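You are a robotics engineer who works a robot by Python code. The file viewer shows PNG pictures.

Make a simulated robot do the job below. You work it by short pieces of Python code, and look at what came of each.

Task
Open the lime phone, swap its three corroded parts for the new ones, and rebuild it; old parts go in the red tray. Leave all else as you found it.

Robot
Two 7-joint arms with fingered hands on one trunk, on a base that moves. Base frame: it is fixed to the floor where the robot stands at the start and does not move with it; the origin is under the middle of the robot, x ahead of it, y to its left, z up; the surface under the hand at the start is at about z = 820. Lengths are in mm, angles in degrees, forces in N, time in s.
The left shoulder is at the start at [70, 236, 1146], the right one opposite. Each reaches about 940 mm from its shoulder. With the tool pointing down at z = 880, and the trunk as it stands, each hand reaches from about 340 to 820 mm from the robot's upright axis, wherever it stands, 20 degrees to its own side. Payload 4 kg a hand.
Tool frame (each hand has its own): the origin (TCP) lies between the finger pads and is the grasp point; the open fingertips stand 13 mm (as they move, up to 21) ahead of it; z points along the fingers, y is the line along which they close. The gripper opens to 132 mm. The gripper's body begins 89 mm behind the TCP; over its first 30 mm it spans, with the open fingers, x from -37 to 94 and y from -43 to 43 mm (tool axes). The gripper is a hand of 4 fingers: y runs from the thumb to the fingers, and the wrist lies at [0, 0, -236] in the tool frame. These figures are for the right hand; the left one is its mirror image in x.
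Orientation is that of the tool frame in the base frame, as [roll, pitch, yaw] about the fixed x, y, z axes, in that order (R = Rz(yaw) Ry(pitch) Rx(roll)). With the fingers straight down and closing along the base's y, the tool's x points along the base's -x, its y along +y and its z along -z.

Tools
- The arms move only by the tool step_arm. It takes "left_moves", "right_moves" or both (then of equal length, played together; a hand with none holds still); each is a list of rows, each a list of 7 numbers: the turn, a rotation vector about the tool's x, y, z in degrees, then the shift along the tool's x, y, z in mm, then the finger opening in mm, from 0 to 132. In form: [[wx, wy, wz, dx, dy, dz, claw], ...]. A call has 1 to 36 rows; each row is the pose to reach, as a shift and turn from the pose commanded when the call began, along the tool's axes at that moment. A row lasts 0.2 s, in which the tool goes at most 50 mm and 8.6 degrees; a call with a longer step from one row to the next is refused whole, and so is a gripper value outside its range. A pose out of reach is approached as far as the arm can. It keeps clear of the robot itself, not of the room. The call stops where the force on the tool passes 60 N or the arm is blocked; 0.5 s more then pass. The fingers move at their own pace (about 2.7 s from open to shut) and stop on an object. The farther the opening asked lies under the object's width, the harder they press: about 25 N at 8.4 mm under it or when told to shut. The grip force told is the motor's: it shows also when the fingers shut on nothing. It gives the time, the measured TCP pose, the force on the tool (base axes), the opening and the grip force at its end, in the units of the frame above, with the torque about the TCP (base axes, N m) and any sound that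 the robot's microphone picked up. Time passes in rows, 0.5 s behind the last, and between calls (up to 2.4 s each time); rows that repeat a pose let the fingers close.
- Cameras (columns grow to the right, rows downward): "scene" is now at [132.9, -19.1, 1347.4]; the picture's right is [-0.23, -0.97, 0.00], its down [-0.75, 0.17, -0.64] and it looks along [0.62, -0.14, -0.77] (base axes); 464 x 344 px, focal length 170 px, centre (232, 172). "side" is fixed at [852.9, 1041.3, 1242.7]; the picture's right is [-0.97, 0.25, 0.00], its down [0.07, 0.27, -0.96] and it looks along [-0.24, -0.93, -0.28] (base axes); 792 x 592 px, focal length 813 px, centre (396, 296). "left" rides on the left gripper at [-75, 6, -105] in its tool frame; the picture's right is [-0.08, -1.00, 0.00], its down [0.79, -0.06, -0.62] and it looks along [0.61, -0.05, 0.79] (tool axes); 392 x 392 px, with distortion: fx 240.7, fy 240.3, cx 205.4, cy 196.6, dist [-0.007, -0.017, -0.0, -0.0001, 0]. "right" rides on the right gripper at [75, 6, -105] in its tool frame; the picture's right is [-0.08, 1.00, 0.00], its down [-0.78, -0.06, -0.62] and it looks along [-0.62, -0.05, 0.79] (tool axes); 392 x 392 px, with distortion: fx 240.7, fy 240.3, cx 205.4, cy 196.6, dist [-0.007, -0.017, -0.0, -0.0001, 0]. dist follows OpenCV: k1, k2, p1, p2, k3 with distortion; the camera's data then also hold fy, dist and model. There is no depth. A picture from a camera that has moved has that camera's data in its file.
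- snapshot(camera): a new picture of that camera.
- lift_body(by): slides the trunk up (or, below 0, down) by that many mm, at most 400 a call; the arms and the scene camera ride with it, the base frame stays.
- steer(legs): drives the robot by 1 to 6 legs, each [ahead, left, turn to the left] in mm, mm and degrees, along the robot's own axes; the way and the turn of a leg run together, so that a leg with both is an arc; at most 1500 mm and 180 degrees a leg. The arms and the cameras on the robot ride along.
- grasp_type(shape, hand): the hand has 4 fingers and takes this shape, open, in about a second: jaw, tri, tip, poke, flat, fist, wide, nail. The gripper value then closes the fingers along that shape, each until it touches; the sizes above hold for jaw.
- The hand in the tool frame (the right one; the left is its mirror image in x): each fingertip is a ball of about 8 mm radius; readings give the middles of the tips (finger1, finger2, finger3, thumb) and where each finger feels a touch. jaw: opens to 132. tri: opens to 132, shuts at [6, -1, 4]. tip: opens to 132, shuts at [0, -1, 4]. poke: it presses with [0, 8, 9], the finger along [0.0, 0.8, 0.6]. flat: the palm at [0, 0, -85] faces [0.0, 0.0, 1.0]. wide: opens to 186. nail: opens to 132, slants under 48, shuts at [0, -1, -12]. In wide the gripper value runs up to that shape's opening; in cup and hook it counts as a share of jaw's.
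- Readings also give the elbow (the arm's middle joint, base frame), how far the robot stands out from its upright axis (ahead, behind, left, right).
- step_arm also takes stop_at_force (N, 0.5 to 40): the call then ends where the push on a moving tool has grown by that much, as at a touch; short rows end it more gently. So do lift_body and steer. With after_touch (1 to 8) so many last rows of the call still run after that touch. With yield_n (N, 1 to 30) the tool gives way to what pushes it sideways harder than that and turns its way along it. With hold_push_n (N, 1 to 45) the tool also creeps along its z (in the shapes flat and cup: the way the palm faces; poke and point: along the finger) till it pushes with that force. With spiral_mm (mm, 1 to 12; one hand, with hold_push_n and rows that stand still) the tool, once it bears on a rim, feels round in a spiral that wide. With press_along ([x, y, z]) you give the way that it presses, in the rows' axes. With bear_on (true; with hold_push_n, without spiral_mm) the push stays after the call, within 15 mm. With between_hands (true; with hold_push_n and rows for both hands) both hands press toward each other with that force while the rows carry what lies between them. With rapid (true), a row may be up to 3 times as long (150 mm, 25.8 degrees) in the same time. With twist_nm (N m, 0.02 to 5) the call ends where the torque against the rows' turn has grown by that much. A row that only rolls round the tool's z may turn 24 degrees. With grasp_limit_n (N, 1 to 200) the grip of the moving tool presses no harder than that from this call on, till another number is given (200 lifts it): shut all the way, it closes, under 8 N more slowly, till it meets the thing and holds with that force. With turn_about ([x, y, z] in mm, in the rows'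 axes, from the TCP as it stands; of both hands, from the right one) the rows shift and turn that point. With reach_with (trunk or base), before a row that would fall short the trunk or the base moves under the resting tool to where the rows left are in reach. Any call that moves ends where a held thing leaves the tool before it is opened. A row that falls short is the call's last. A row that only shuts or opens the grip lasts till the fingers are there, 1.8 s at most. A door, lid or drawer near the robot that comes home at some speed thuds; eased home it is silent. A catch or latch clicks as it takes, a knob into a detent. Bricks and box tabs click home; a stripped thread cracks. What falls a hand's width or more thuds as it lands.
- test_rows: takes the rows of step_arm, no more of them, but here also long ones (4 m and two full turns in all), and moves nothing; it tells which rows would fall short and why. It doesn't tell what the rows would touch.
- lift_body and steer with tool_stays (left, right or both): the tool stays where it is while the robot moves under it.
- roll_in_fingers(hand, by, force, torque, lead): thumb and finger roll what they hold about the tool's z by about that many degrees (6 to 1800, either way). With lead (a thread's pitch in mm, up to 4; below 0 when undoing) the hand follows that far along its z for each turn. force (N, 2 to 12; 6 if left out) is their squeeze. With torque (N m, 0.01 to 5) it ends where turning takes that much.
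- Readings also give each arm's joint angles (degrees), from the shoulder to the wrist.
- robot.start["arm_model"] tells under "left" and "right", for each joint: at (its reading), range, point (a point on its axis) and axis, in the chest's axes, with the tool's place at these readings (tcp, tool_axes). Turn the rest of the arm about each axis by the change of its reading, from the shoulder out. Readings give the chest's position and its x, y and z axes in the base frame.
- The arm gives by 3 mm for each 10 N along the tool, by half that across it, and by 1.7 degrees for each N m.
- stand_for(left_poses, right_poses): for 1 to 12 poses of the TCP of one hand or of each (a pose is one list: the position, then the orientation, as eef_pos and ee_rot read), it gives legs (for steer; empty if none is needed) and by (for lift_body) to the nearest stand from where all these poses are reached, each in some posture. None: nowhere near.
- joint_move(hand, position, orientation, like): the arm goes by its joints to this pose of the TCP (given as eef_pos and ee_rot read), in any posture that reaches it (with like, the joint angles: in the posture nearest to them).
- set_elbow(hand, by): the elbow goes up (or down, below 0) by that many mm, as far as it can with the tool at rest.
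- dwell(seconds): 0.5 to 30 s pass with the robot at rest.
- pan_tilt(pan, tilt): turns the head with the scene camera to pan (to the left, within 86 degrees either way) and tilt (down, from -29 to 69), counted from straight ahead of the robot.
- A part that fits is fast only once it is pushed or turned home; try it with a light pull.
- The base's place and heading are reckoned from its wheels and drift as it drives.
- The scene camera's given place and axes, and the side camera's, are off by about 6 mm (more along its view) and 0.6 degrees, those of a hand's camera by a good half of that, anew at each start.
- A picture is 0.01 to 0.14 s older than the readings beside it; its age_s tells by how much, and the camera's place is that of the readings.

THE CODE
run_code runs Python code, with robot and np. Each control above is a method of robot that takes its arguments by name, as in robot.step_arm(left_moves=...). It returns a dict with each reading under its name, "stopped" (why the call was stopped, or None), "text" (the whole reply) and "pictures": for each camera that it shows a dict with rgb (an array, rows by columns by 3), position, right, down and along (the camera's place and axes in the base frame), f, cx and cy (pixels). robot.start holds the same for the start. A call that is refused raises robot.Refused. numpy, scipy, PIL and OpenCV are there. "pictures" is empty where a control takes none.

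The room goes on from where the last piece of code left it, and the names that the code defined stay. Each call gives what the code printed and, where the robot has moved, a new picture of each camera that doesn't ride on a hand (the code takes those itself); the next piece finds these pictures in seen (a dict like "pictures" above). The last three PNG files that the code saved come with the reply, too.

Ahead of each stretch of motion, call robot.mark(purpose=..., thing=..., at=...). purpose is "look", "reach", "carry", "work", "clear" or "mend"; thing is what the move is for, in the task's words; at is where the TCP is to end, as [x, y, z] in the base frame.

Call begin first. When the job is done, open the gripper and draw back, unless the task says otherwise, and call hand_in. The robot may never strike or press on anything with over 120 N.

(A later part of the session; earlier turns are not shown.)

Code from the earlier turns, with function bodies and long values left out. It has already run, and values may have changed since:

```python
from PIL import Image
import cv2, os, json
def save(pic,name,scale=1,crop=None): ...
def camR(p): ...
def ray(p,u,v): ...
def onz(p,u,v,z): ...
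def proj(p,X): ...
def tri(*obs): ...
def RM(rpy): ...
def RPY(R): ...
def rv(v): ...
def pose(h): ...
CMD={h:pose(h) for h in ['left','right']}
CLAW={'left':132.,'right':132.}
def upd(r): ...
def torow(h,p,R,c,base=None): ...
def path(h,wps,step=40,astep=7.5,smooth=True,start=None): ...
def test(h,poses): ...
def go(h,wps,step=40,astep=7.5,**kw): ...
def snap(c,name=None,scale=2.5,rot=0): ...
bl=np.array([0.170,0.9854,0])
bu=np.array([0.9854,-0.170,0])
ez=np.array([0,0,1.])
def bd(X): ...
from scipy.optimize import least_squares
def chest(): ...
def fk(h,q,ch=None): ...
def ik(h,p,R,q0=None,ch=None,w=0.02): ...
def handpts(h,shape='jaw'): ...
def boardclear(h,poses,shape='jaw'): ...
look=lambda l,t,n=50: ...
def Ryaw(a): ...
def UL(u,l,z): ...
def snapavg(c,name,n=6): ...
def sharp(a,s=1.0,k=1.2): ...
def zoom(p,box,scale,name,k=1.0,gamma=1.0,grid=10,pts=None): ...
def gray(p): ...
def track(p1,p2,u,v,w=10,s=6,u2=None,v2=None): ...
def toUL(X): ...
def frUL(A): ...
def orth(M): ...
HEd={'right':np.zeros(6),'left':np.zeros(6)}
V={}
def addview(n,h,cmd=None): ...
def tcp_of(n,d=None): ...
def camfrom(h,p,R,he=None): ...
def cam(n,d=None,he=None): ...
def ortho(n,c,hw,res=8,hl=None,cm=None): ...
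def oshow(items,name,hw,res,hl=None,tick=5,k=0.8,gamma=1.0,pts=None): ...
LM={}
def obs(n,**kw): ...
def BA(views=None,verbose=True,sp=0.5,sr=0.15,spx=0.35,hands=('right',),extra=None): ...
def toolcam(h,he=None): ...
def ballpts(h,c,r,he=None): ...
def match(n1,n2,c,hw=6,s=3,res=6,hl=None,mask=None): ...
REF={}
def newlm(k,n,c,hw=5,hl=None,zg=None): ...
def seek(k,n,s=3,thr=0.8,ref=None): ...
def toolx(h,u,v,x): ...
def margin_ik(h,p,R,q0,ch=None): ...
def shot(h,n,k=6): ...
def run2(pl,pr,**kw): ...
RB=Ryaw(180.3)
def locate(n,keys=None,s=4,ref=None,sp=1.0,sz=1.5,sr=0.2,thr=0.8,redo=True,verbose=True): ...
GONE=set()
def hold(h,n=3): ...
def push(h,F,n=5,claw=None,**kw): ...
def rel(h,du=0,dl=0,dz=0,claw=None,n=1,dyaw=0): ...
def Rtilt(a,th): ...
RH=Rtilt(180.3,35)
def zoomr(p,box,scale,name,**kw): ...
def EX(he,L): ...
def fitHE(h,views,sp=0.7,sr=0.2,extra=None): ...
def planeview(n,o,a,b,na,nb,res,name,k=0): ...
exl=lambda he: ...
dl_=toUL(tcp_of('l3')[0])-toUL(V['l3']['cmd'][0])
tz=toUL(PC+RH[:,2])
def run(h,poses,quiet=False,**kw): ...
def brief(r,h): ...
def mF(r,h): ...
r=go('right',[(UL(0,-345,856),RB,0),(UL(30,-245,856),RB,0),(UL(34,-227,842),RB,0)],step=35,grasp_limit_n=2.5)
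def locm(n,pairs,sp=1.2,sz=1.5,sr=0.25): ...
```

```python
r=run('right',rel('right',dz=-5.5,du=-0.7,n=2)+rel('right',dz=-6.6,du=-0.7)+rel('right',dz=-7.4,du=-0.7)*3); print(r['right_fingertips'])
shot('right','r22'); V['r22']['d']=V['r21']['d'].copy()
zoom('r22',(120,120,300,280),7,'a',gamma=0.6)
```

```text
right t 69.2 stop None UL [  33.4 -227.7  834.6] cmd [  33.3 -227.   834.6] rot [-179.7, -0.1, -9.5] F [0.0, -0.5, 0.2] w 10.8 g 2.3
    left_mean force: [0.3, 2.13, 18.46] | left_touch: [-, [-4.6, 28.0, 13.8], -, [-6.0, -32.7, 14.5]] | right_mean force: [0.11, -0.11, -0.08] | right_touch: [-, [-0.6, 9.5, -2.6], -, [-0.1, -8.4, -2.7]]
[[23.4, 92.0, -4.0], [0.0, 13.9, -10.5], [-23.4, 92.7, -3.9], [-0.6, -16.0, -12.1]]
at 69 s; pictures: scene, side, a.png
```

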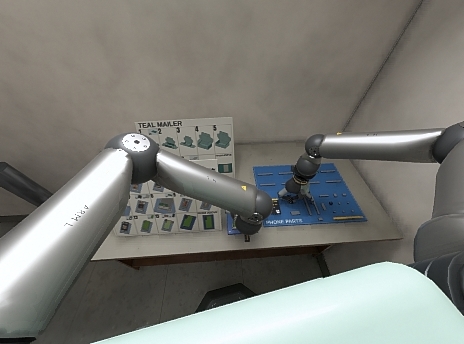

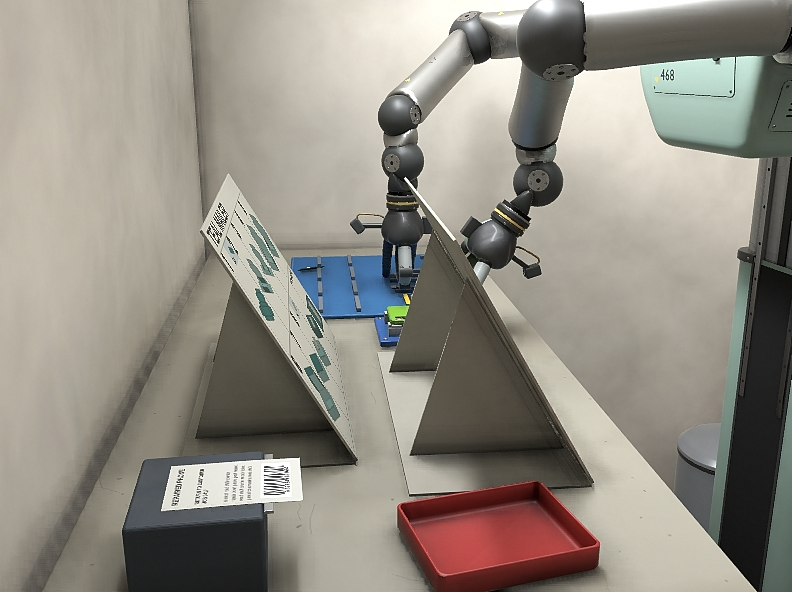

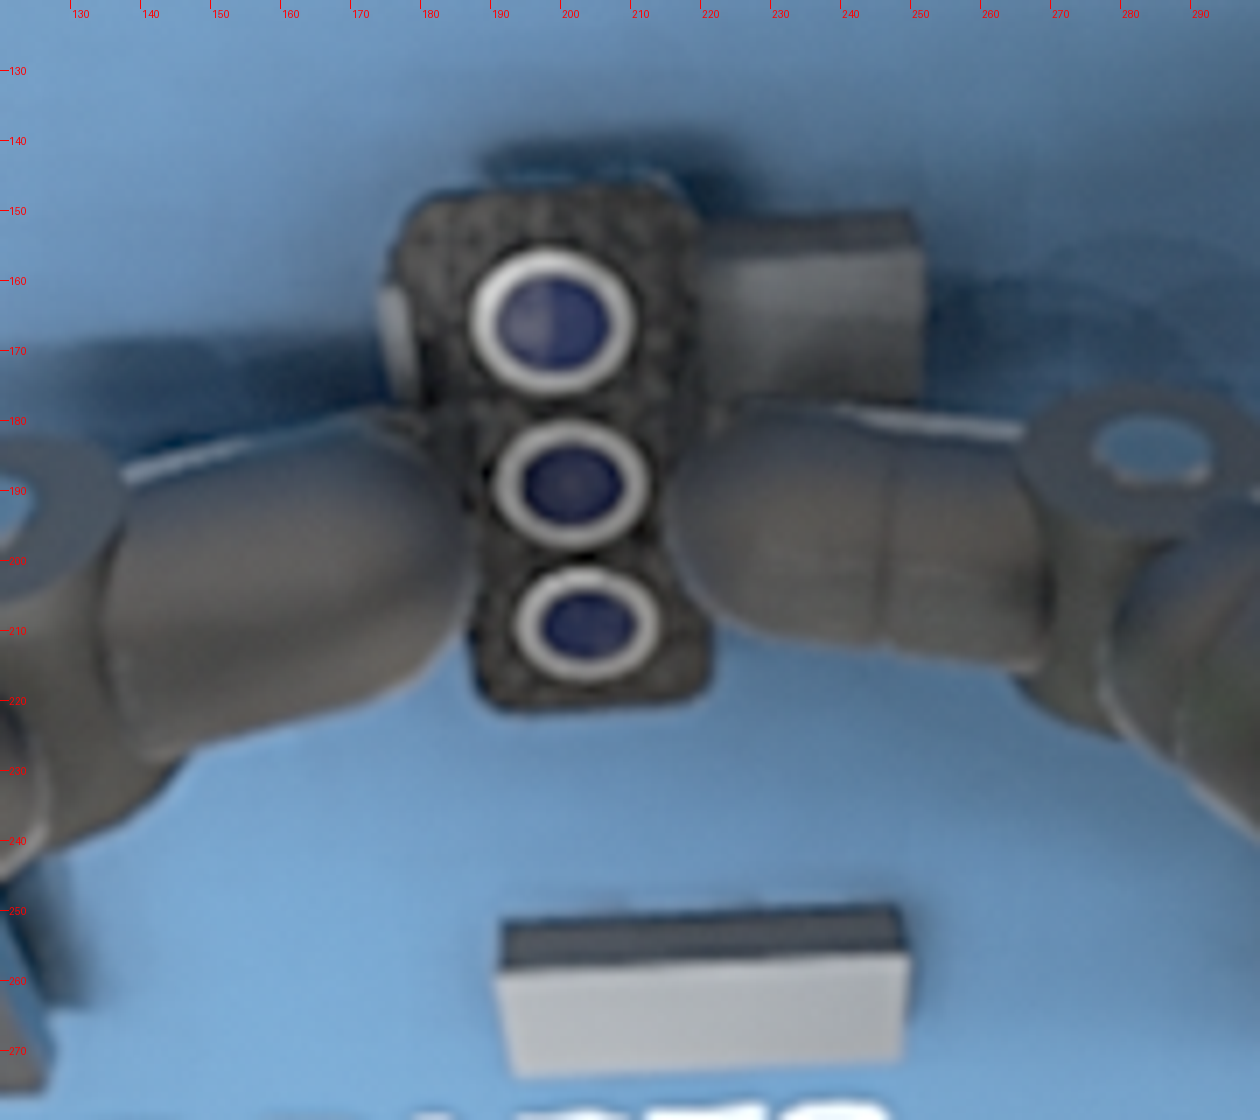

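```python
for k,c,hw,hl,zg in [('qSB1',(-22.7,-214.8,835),4,4,None),('qSB2',(-22.7,-253,835),4,4,None),('qMB',(49,-251.3,835),4,4,None),('qF1',(52,-296,835),4,7,None),('qAR',(-60,-222,827),9,14,None)]:
    newlm(k,'r21',c,hw,hl)
MAT1=['qSB1','qSB2','qMB','qF1','qAR']
locate('r22',MAT1)
r=push('right',1.5,5)
shot('right','r23'); V['r23']['d']=V['r22']['d'].copy(); locate('r23',MAT1,ref='r22')
```

```text
r22 UL [  33.92 -227.38  833.07] cmd [  33.3  -226.98  834.6 ] drot [ 0.15  0.04 -0.08] res {'qSB1': 0.2, 'qSB2': 0.2, 'qMB': 0.4, 'qF1': 0.2, 'qAR': 0.1}
right t 70.7 stop None UL [  33.1 -226.8  833.3] cmd [  33.3 -227.   832.9] rot [-179.7, -0.1, -9.5] F [0.3, -0.9, 1.2] w 11.0 g 2.7
    left_mean force: [0.41, 1.62, 18.64] | left_touch: [-, [-4.8, 28.3, 14.1], -, [-6.0, -32.9, 13.5]] | right_mean force: [0.06, -0.14, 0.84] | right_touch: [-, [0.2, 9.0, -3.1], -, [-0.2, -9.4, -2.7]]
r23 UL [  33.5  -227.39  832.25] cmd [  33.3  -226.98  832.94] drot [ 0.12  0.01 -0.03] res {'qSB1': 0.2, 'qSB2': 0.2, 'qMB': 0.2, 'qF1': 0.1, 'qAR': 0.1}
at 71 s; pictures: scene, side
```

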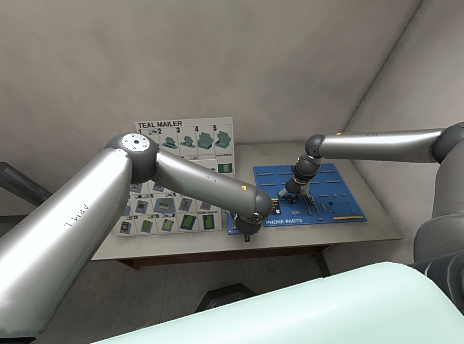

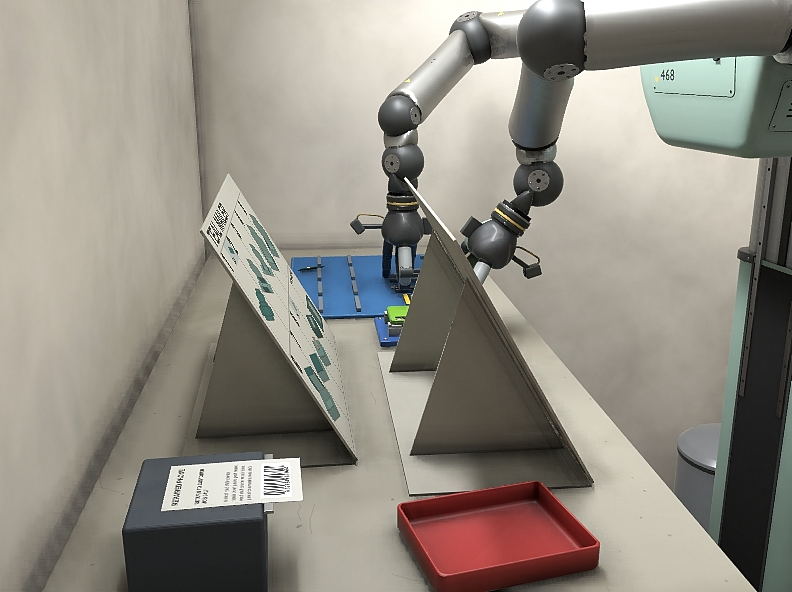

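```python
robot.mark(purpose='clear',thing='camera lens cover',at=list(map(float,UL(33,-215,870))))
r=run('right',rel('right',dz=0.4,claw=19)+rel('right',dz=0.4,claw=19)+rel('right',dz=4,claw=19)+rel('right',dz=14,claw=19)+rel('right',dz=24,claw=19))
shot('right','r24'); V['r24']['d']=V['r22']['d'].copy(); locate('r24',MAT1)
oshow([('r24',(34,-227,837))],'a',35,14,35)
```

```text
right t 72.8 stop None UL [  33.  -227.6  857.4] cmd [  33.3 -227.   856.9] rot [-179.7, -0.2, -9.6] F [1.0, 0.2, -0.7] w 19.4 g 0.1
    left_touch: [-, [-5.0, 28.1, 14.7], -, [-6.0, -33.5, 13.8]]
r24 UL [  33.61 -227.36  855.21] cmd [  33.3  -226.98  856.94] drot [0.09 0.09 0.11] res {'qSB1': 0.1, 'qSB2': 0.1, 'qMB': 0.2, 'qF1': 0.1, 'qAR': 0.1}
at 73 s; pictures: scene, side, a.png
```

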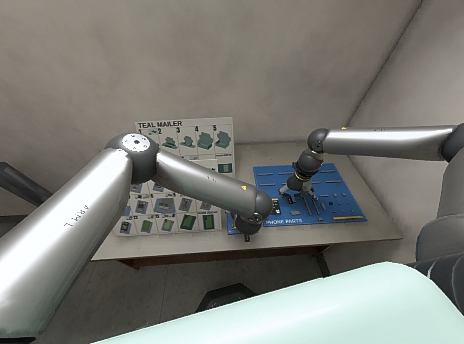

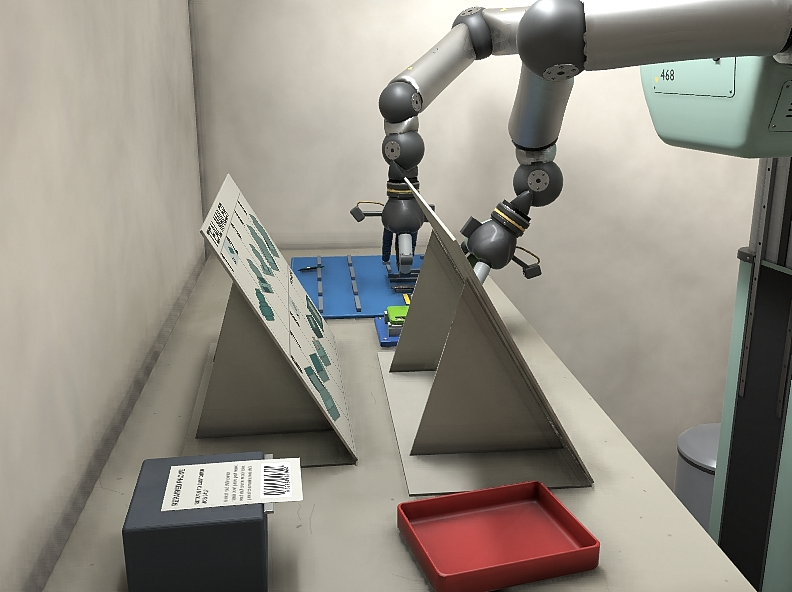

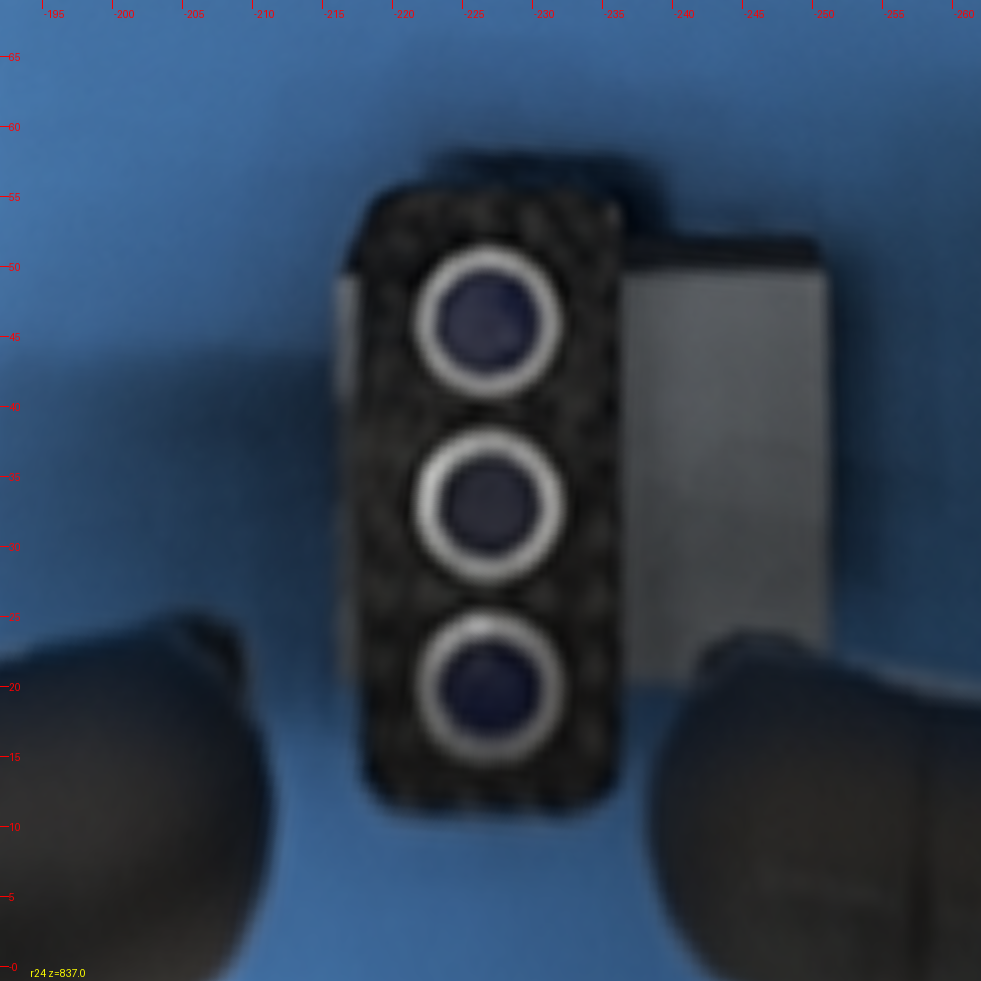

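```python
for k in ['le1','le2','le3']: GONE.add(k)
ball=np.array([-42,-0.2,851.6]); tgl=ball-4.2*tz-dl_
p0=toUL(CMD['left'][0])
pl=[(UL(p0[0],p0[1],p0[2]+5),RH,40.),(UL(p0[0],p0[1],p0[2]+10),RH,60.)]+[(UL(p0[0]+(tgl[0]-p0[0])*s,p0[1]+(tgl[1]-p0[1])*s,p0[2]+12),RH,92.) for s in (0.15,0.35,0.55,0.75,0.9,1.0)]
pl+=[(UL(tgl[0],tgl[1],z),RH,92.) for z in np.linspace(p0[2]+10,tgl[2],4)]
pr=path('right',[(UL(33,-215,885),RB,19),(UL(33,-110,893),RB,19)],step=15)
print(len(pl),len(pr),test('left',pl).split('\n')[0])
robot.mark(purpose='reach',thing='phone frame (left) and back cover (right)',at=list(map(float,UL(22,0,861))))
r=run2(pl,pr); print(r['left_fingertips'],r['left_joint angles'])
r=upd(robot.grasp_type(shape='jaw',hand='right')); CLAW['right']=132
shot('left','l9'); V['l9']['d']=V['l3']['d'].copy()
zoom('l9',(0,0,392,260),4,'a',grid=20,k=0)
```

```text
12 11 every row is in reach
left t 75.6 stop None UL [-44.2  -0.5 856.5] cmd [-44.6  -1.7 853.8] rot [-180.0, -35.0, -9.6] F [1.1, -0.4, 0.1] w 90.9 g 0.0
right t 75.6 stop None UL [  34.3 -109.9  893.7] cmd [  33. -110.  893.] rot [179.9, 0.0, -9.5] F [-0.3, 0.8, 1.2] w 19.4 g 0.0
[[-22.4, 102.0, -12.1], [0.0, 54.4, 6.1], [22.9, 102.1, -12.5], [0.2, -54.9, 4.0]] [84.9, -18.6, -120.6, 99.0, -75.3, -42.3, 113.2]
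at 77 s; pictures: scene, side, a.png
```

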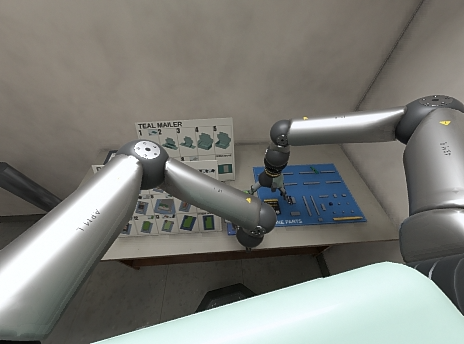

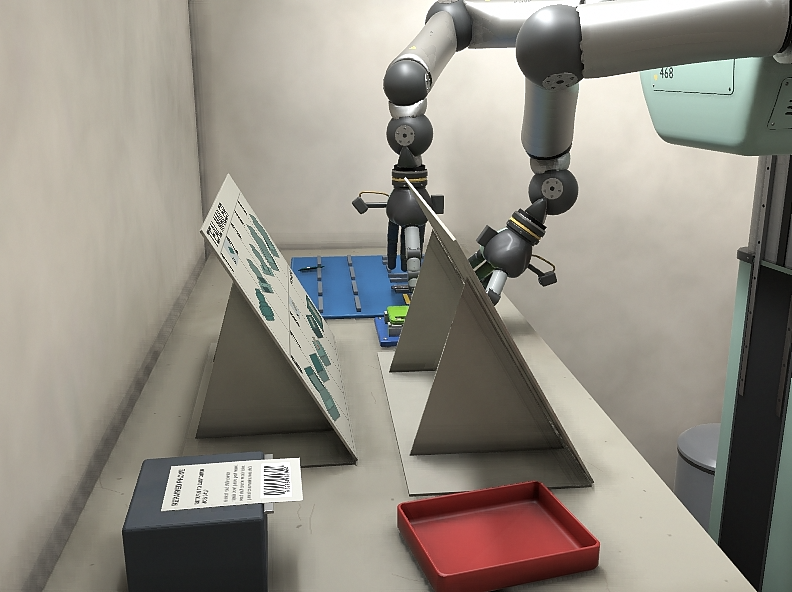

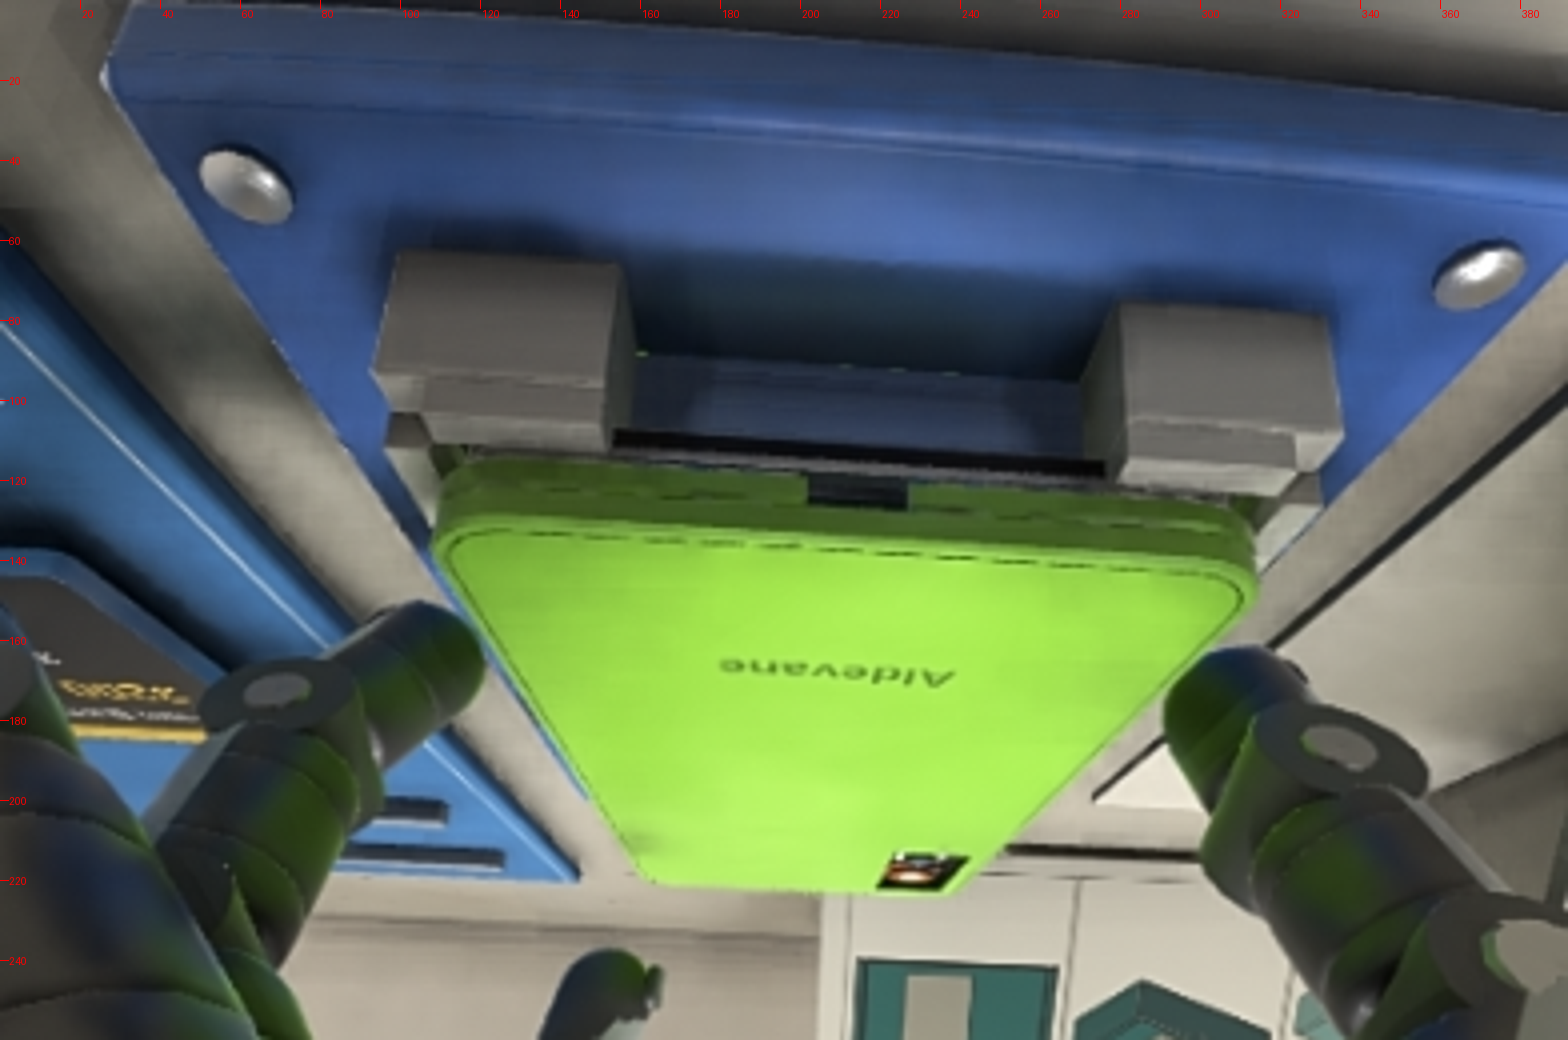

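```python
obs('l9',sBR=(61.5,46.3),sBL=(369.8,68.6),pA=(93.3,93.2),pB=(151,104.7),pC=(283.3,114),pD=(335.8,109))
obs('l4',pA=(60.3,43.2),pB=(135.7,58.8),pC=(311,73),pD=(379.7,67))
obs('l3',pA=(133.2,77.5),pB=(168,85),pC=(247,90.7),pD=(281.2,87))
print(seek('logo','l9',ref='l3'),seek('logo','l4',ref='l3'))
for k in ['pA','pB','pC','pD']:
    X,e=tri(*[(cam(n),*V[n]['obs'][k]) for n in ['l3','l4','l9']]); LM[k]=toUL(X); print(k,LM[k],e)
def BAl(views,free,sp=1.2,sr=0.2,extra=None,h='left'):
    def f(x,rep=False):
        L=dict(LM); L.update({k:x[6+6*len(views)+3*i:][:3] for i,k in enumerate(free)})
        out=[x[:3]/5,x[3:6]/0.35]
        for i,n in enumerate(views):
            d=x[6+6*i:12+6*i]; ks=[k for k in V[n]['obs'] if k in L]
            e=proj(cam(n,d,x[:6]),frUL(np.array([L[k] for k in ks])))-np.array([V[n]['obs'][k] for k in ks])
            out+=[d[:3]/sp,d[3:]/sr,e.ravel()/0.4]
            if rep: print(n,toUL(tcp_of(n,d)[0]),d[3:],dict(zip(ks,np.hypot(*e.T).round(1).tolist())))
        if extra: out.append(extra(x[:6]))
        return np.concatenate(out)
    x=least_squares(f,np.r_[HEd[h],np.concatenate([V[n]['d'] for n in views]),np.concatenate([LM[k] for k in free])],loss='soft_l1',f_scale=2).x
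    HEd[h]=x[:6]
    for i,n in enumerate(views): V[n]['d']=x[6+6*i:12+6*i]
    for i,k in enumerate(free): LM[k]=x[6+6*len(views)+3*i:][:3]; print(k,LM[k])
    f(x,True); print(HEd[h])
BAl(['l3','l4','l9'],['pA','pB','pC','pD'],extra=exl)
for n in ['l4','l9']:
    p,R=tcp_of(n); print(n,toUL(p+R@[0,53,5]),toUL(p+R@[0,-55,4]))
```

```text
0.91 0.82
pA [-92.52 -41.84 846.77] [0.84, 0.37, 0.85]
pB [-89.79 -23.16 847.69] [0.96, 0.51, 0.78]
pC [-92.88  21.61 850.5 ] [0.96, 0.43, 1.07]
pD [-93.56  40.43 847.08] [0.65, 0.46, 0.86]
pA [-89.69 -42.48 845.16]
pB [-88.95 -23.02 847.85]
pC [-89.65  22.37 848.53]
pD [-90.65  41.22 845.34]
l3 [-85.39   1.26 901.13] [ 0.17 -0.1  -0.06] {'sBR': 0.5, 'sBL': 0.2, 'sTL': 0.4, 'sTR': 0.3, 'logo': 0.1, 'PH': 0.1, 'pA': 0.1, 'pB': 0.4, 'pC': 1.0, 'pD': 0.4}
l4 [-22.39  -0.17 853.39] [-0.06 -0.04 -0.05] {'pA': 0.1, 'pB': 0.2, 'pC': 0.2, 'pD': 0.1, 'logo': 0.1}
l9 [-43.19  -0.52 855.33] [ 0.19  0.01 -0.01] {'sBR': 0.3, 'sBL': 0.0, 'pA': 0.1, 'pB': 0.3, 'pC': 0.6, 'pD': 0.4}
[ 5.83 -0.33  1.44  0.15  0.29  0.69]
l4 [-19.35 -53.17 849.5 ] [-20.28  54.82 849.91]
l9 [-40.12 -53.51 851.22] [-41.12  54.48 852.07]
at 77 s; pictures: none, as the robot has not moved
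```

```python
for nm,a,b,c in [('top1',(204.5,88.5),(201.8,125.7),(199.2,98)),('top2',(237.7,90.5),(227,127.2),(214.8,99)),('bot1',(204.3,79.2),(201.8,118.5),(199.3,94)),('bot2',(238,81.5),(227,120),(214.8,95))]:
    X,e=tri((cam('l4'),*a),(cam('l9'),*b),(cam('l3'),*c)); print(nm,toUL(X),e)
planeview('l4',(-85.3,0,851),(0,-1,0),(0,0,1),42,10,19,'a'); planeview('l9',(-85.3,0,851),(0,-1,0),(0,0,1),42,10,19,'b')
Image.fromarray(np.concatenate([np.asarray(Image.open(f)) for f in ['a.png','b.png']],0)).save('a.png'); os.remove('b.png')
```

```text
top1 [-84.59  -5.12 851.82] [0.08, 0.19, 0.11]
top2 [-84.71   3.9  851.82] [0.11, 0.21, 0.14]
bot1 [-84.87  -5.25 849.1 ] [0.11, 0.19, 0.23]
bot2 [-85.06   3.85 849.18] [0.19, 0.25, 0.19]
at 77 s; pictures: a.png
```

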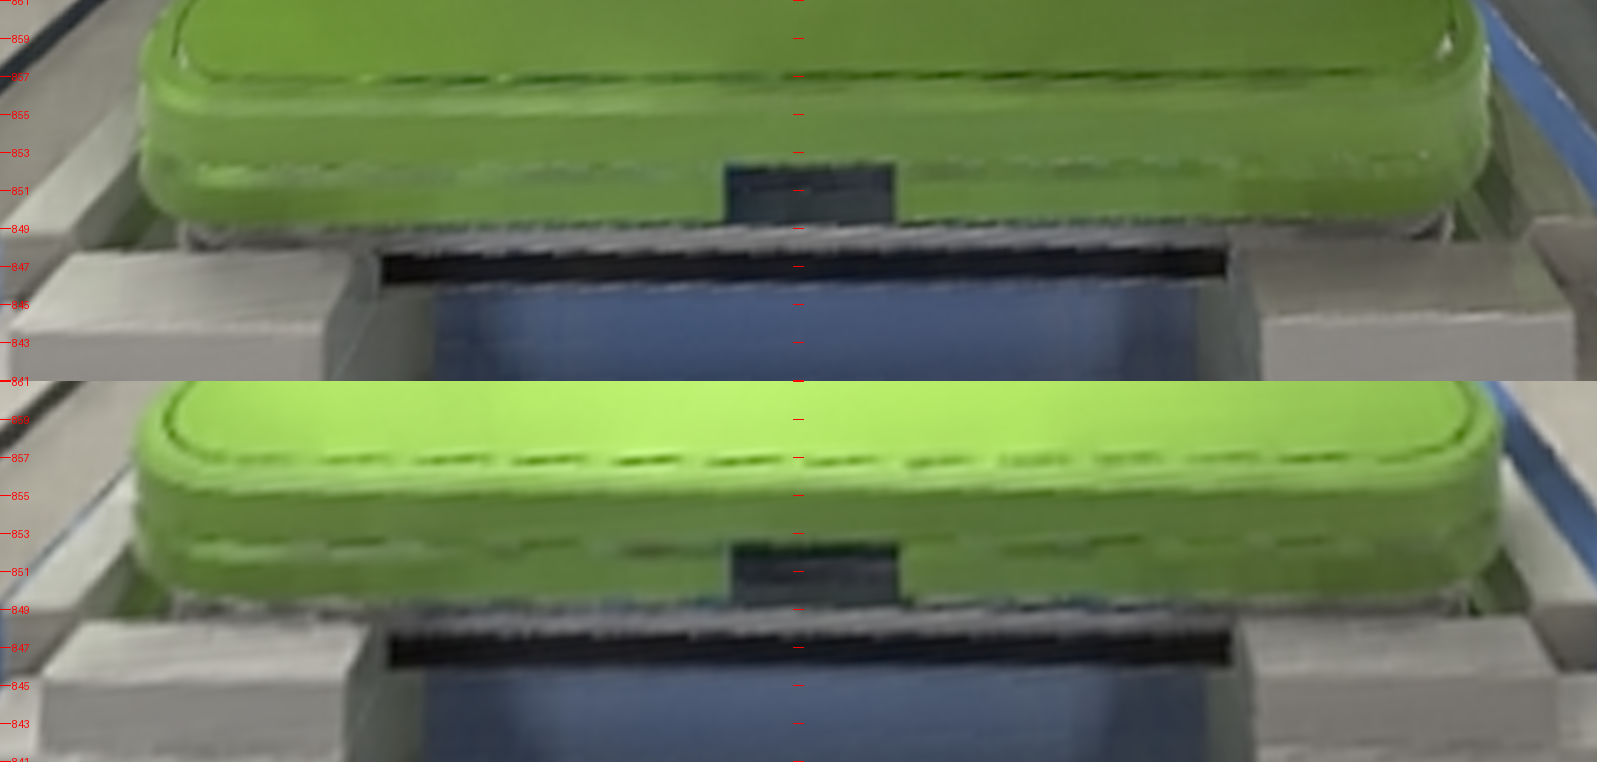

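```python
RH2=rv(-0.45*bu)@RH
pL=CMD['left'][0]-0.9*ez+0.2*bl
robot.mark(purpose='work',thing='phone frame, held down in the jig',at=list(map(float,pL)))
r=run('left',[(pL,RH2,84.)]+[(pL,RH2,60.)]*4,grasp_limit_n=7); print(r['left_fingertips'])
shot('left','l10'); V['l10']['d']=V['l9']['d'].copy()
for k,w in [('sBR',9),('sBL',9),('pA',7),('pB',7),('pC',7),('pD',7)]: REF[k+'_']=w
def locpx(n,ref,keys,w=8,s=10,sp=1.5,sr=0.3,verbose=True):
    """track pixel patches from a nearby reference view of the same camera, then solve the pose"""
    for k in keys:
        g=proj(cam(n),frUL(LM[k]))[0]; u,v=V[ref]['obs'][k]
        if not(5<g[0]<387 and 5<g[1]<387): continue
        q,m=track(V[ref],V[n],u,v,w=w,s=s,u2=g[0],v2=g[1])
        if m>0.8: V[n]['obs'][k]=q
    ks=[k for k in keys if k in V[n]['obs']]; W=frUL(np.array([LM[k] for k in ks])); O=np.array([V[n]['obs'][k] for k in ks])
    bias=np.array([V[ref]['obs'][k] for k in ks])-proj(cam(ref),W); d0=V[n]['d'].copy()
    V[n]['d']=least_squares(lambda d: np.r_[(d-d0)[:3]/sp,(d-d0)[3:]/sr,(proj(cam(n,d),W)+bias-O).ravel()/0.25],d0,loss='soft_l1',f_scale=1.5).x
    if verbose: print(n,'UL',toUL(tcp_of(n)[0]),'cmd',toUL(V[n]['cmd'][0]),'drot',V[n]['d'][3:],dict(zip(ks,np.hypot(*(proj(cam(n),W)+bias-O).T).round(1).tolist())))
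for k in list(REF):
    if k.endswith('_'): REF.pop(k)
LK=['sBR','sBL','pA','pB','pC','pD']
locpx('l10','l9',LK)
planeview('l10',(-85.3,0,851),(0,-1,0),(0,0,1),42,10,19,'a'); zoomr('l10',(0,60,392,260),4,'b',grid=0,k=0)
```

```text
left t 78.8 stop None UL [-43.1  -2.  855.3] cmd [-44.6  -1.5 852.9] rot [179.5, -34.8, -9.2] F [0.4, -0.8, -0.6] w 72.7 g 7.2
    left_mean force: [-0.07, -0.38, -0.01] | left_touch: [-, [0.9, 38.0, 4.6], -, [-0.6, -39.8, 4.1]] | right_mean force: [0.02, 0.0, -0.05]
[[-22.8, 86.9, 0.0], [-0.4, 43.7, 5.1], [23.1, 83.5, 2.0], [0.0, -47.7, 3.5]]
l10 UL [-43.51  -0.94 854.45] cmd [-44.61  -1.45 852.95] drot [0.26 0.18 0.03] {'sBR': 0.1, 'sBL': 0.3, 'pA': 0.1, 'pB': 0.1, 'pC': 0.1, 'pD': 0.4}
at 79 s; pictures: scene, side, a.png, b.png
```

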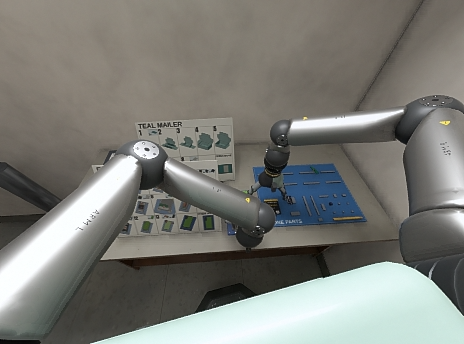

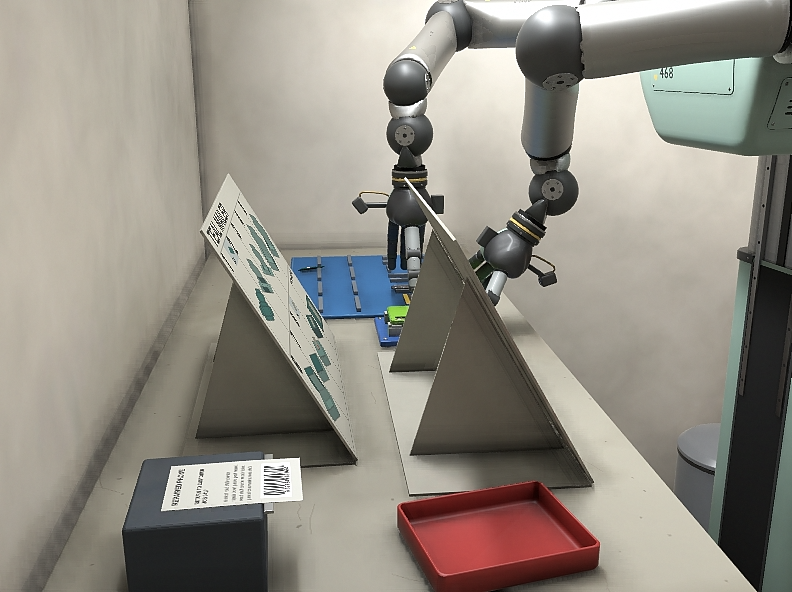

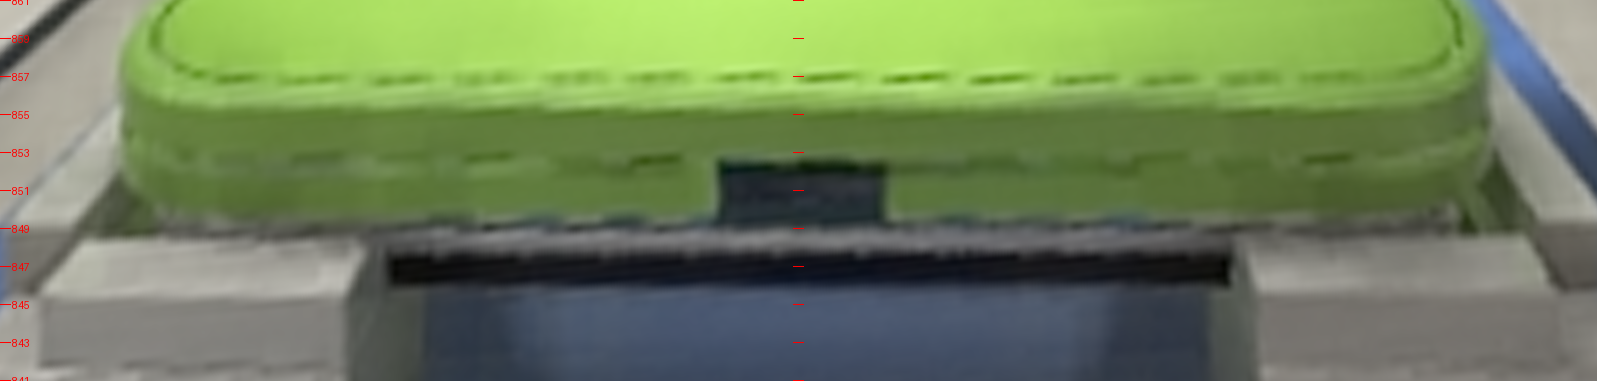

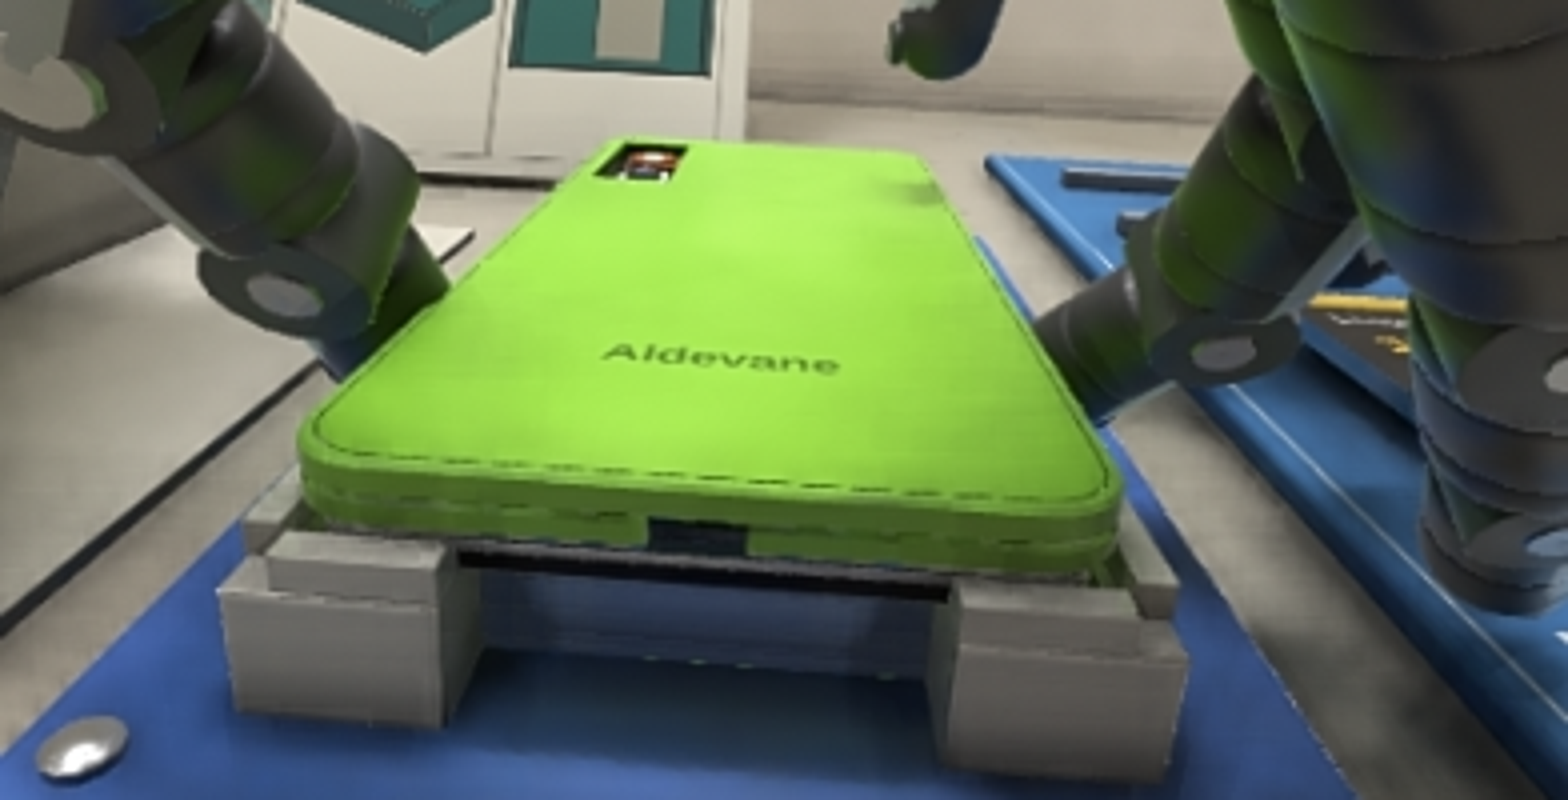

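```python
tgt=UL(22,0.5,862.0)
pr=path('right',[(UL(26,-25,885),RB,96),(UL(22,0.5,874),RB,92),(tgt,RB,90)],step=14)
pl=[(CMD['left'][0]-ez*1.8*min(1,(i+1)/4),RH2,60.) for i in range(len(pr))]
robot.mark(purpose='reach',thing='back cover',at=list(map(float,tgt)))
r=run2(pl,pr+[pr[-1]]*2); print(r['right_fingertips'],r['left_fingertips'])
shot('right','r25'); locate('r25',['sTL','sTR'],ref='r19'); zoom('r25',(0,0,392,392),3,'a',grid=20)
shot('left','l11'); V['l11']['d']=V['l10']['d'].copy(); locpx('l11','l9',LK); zoomr('l11',(0,60,392,290),4,'b',grid=0,k=0)
```

```text
left t 82.1 stop None UL [-44.8  -1.1 853. ] cmd [-44.6  -1.5 851.1] rot [179.5, -34.9, -9.3] F [-0.9, -1.0, 2.5] w 72.4 g 7.1
    left_mean force: [-0.43, -0.72, 2.35] | left_touch: [-, [0.2, 38.0, 3.4], -, [0.2, -38.7, 3.0]] | right_mean force: [-0.05, -0.2, 0.26]
right t 82.1 stop None UL [ 21.9  -0.4 862.5] cmd [ 22.    0.5 862. ] rot [179.9, 0.0, -9.5] F [-0.1, -0.3, -0.3] w 90.1 g 0.1
    left_mean force: [-0.43, -0.72, 2.35] | left_touch: [-, [0.2, 38.0, 3.4], -, [0.2, -38.7, 3.0]] | right_mean force: [-0.05, -0.2, 0.26]
[[23.3, 52.9, 4.8], [-0.7, 52.5, 5.1], [-23.1, 52.4, 5.5], [0.3, -54.5, 3.9]] [[-23.7, 82.3, 2.2], [-0.4, 43.7, 5.1], [23.6, 81.3, 2.9], [0.0, -47.7, 3.5]]
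r25 UL [ 23.43   0.57 861.96] cmd [ 22.    0.5 862. ] drot [-0.   -0.02 -0.04] res {'sTL': 0.0}
l11 UL [-43.13  -0.56 852.51] cmd [-44.61  -1.45 851.15] drot [ 0.33  0.17 -0.05] {'sBR': 0.1, 'sBL': 0.2, 'pB': 0.0, 'pC': 0.1, 'pD': 0.3}
at 82 s; pictures: scene, side, a.png, b.png
```

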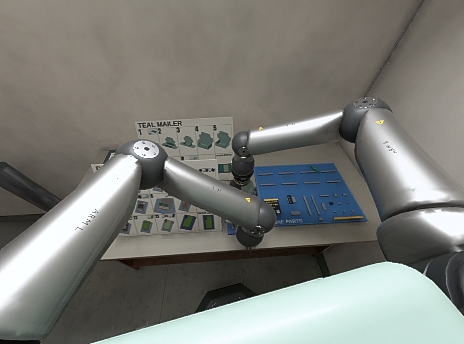

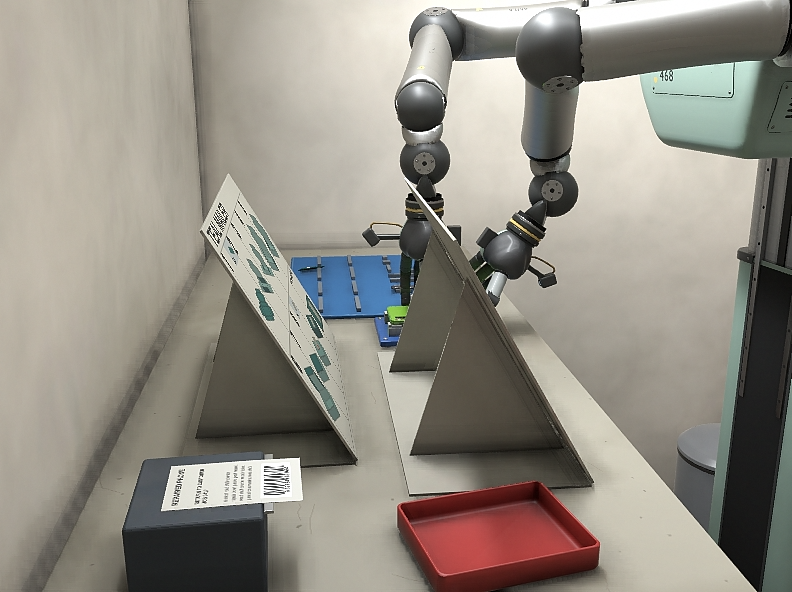

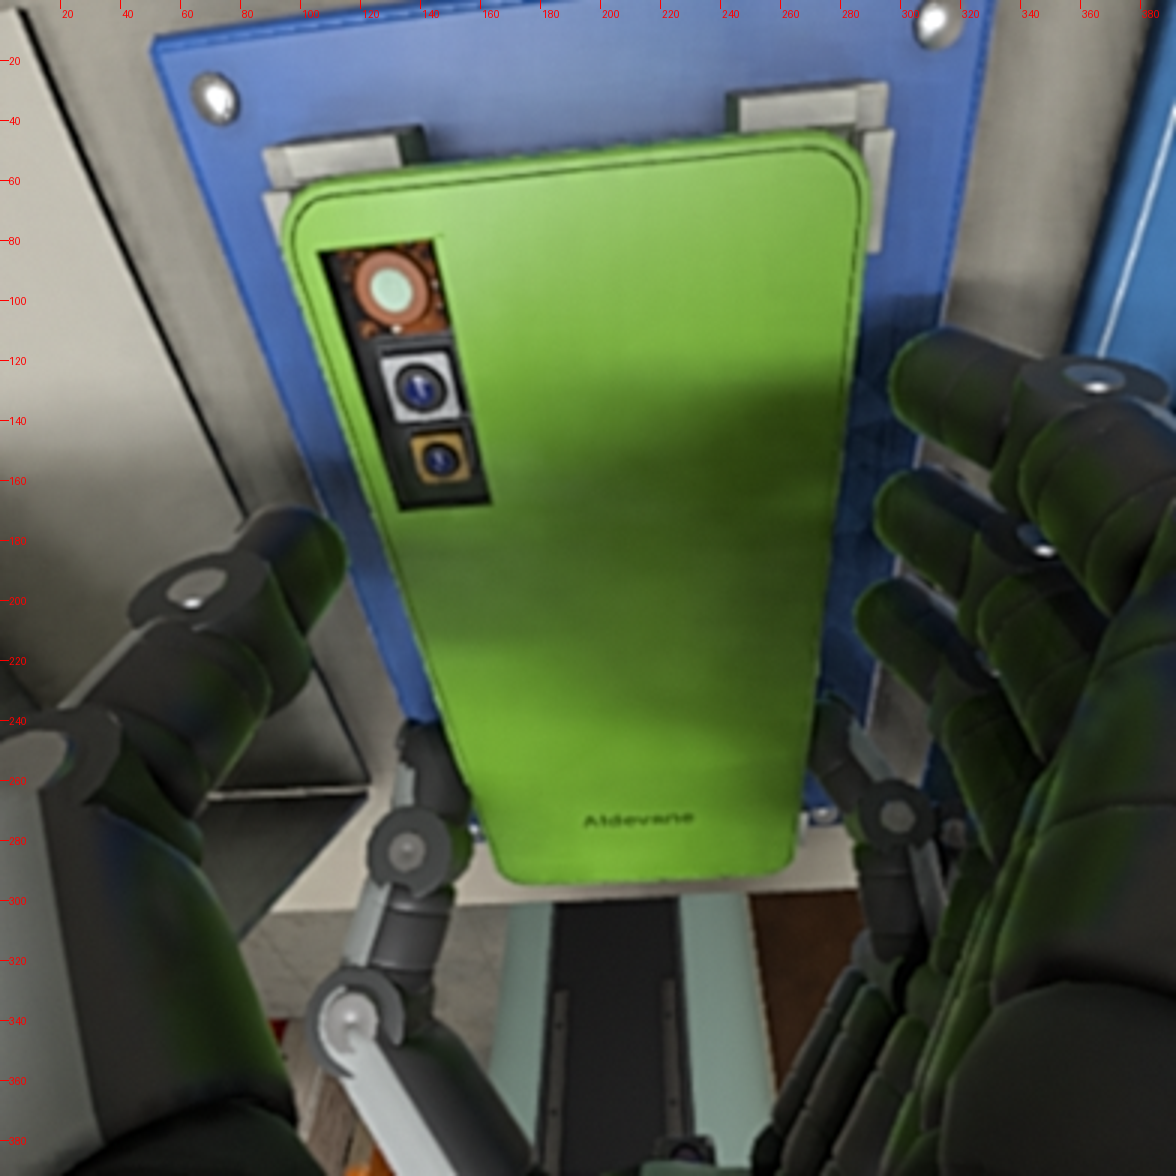

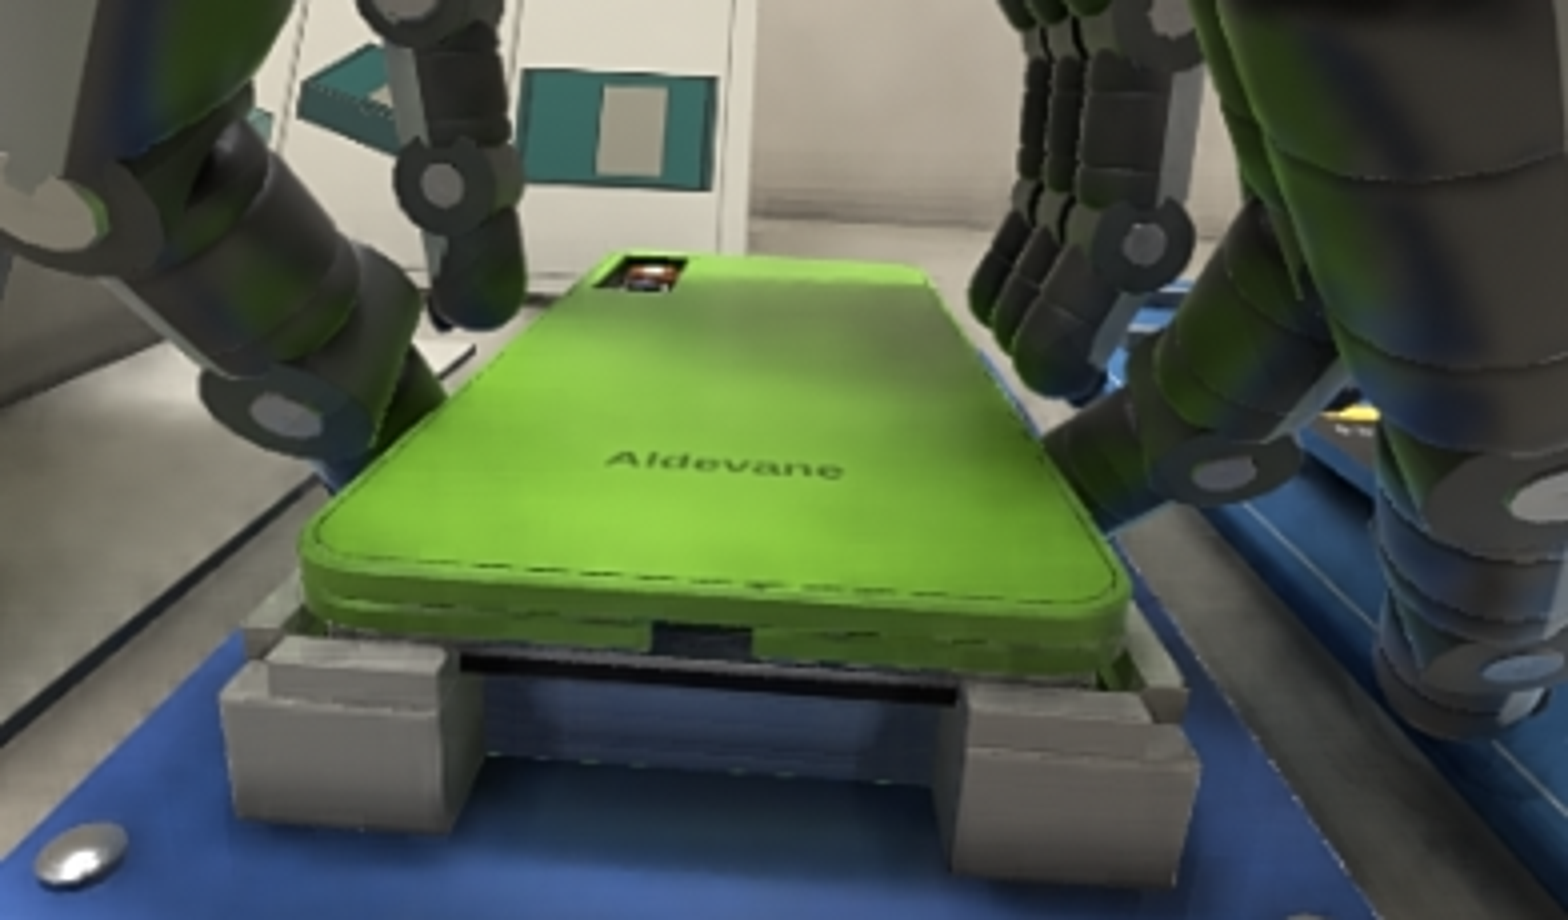

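```python
def onu(c,px,py,u):
    o,d=ray(c,px,py); return toUL(o+d*((u-toUL(o)[0])/(d@bu)))
c=cam('l11'); print(onu(c,271.5,207.5,23.4),onu(c,127.5,190.5,0.4))
newlm('tP1','r19',(83,20.5,848.3),3.5,3.5); newlm('tP2','r19',(84,-21,848.3),3.5,3.5); newlm('tP3','r19',(80,-38,848.3),4,4); newlm('tP4','r19',(80,39,848.3),4,4)
for k in ['tP1','tP2','tP3','tP4']:
    print(k,[seek(k,n,s=3,thr=0.7) for n in ['r3','r6','r7','r25']])
    ob=[(cam(n),*V[n]['obs'][k]) for n in ['r19','r3','r6','r7'] if k in V[n]['obs']]
    if len(ob)>1: X,e=tri(*ob); print(toUL(X),e)
oshow([(n,(78,0,848.3)) for n in ['r19']],'a',18,12,62,pts=[LM[k] for k in ['tP1','tP2','tP3','tP4']])
oshow([(n,(78,0,848.3)) for n in ['r25']],'b',18,12,62,pts=[LM[k] for k in ['tP1','tP2','tP3','tP4']])
Image.fromarray(np.concatenate([np.asarray(Image.open(f)) for f in ['a.png','b.png']],0)).save('a.png'); os.remove('b.png')
```

```text
[ 23.4   54.98 848.43] [  0.4  -52.65 848.32]
tP1 [0.66, 0.73, 0.76, 0.66]
[ 82.41  20.96 847.29] [0.27, 0.22, 0.07]
tP2 [0.77, 0.84, 0.84, 0.86]
[ 84.21 -21.4  848.93] [0.34, 0.43, 0.22, 0.28]
tP3 [0.82, 0.77, 0.75, 0.79]
[ 80.15 -38.03 848.23] [0.18, 0.18, 0.0, 0.1]
tP4 [0.81, 0.91, 0.91, 0.8]
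[ 80.12  39.12 848.46] [0.21, 0.22, 0.1, 0.14]
at 82 s; pictures: a.png
```

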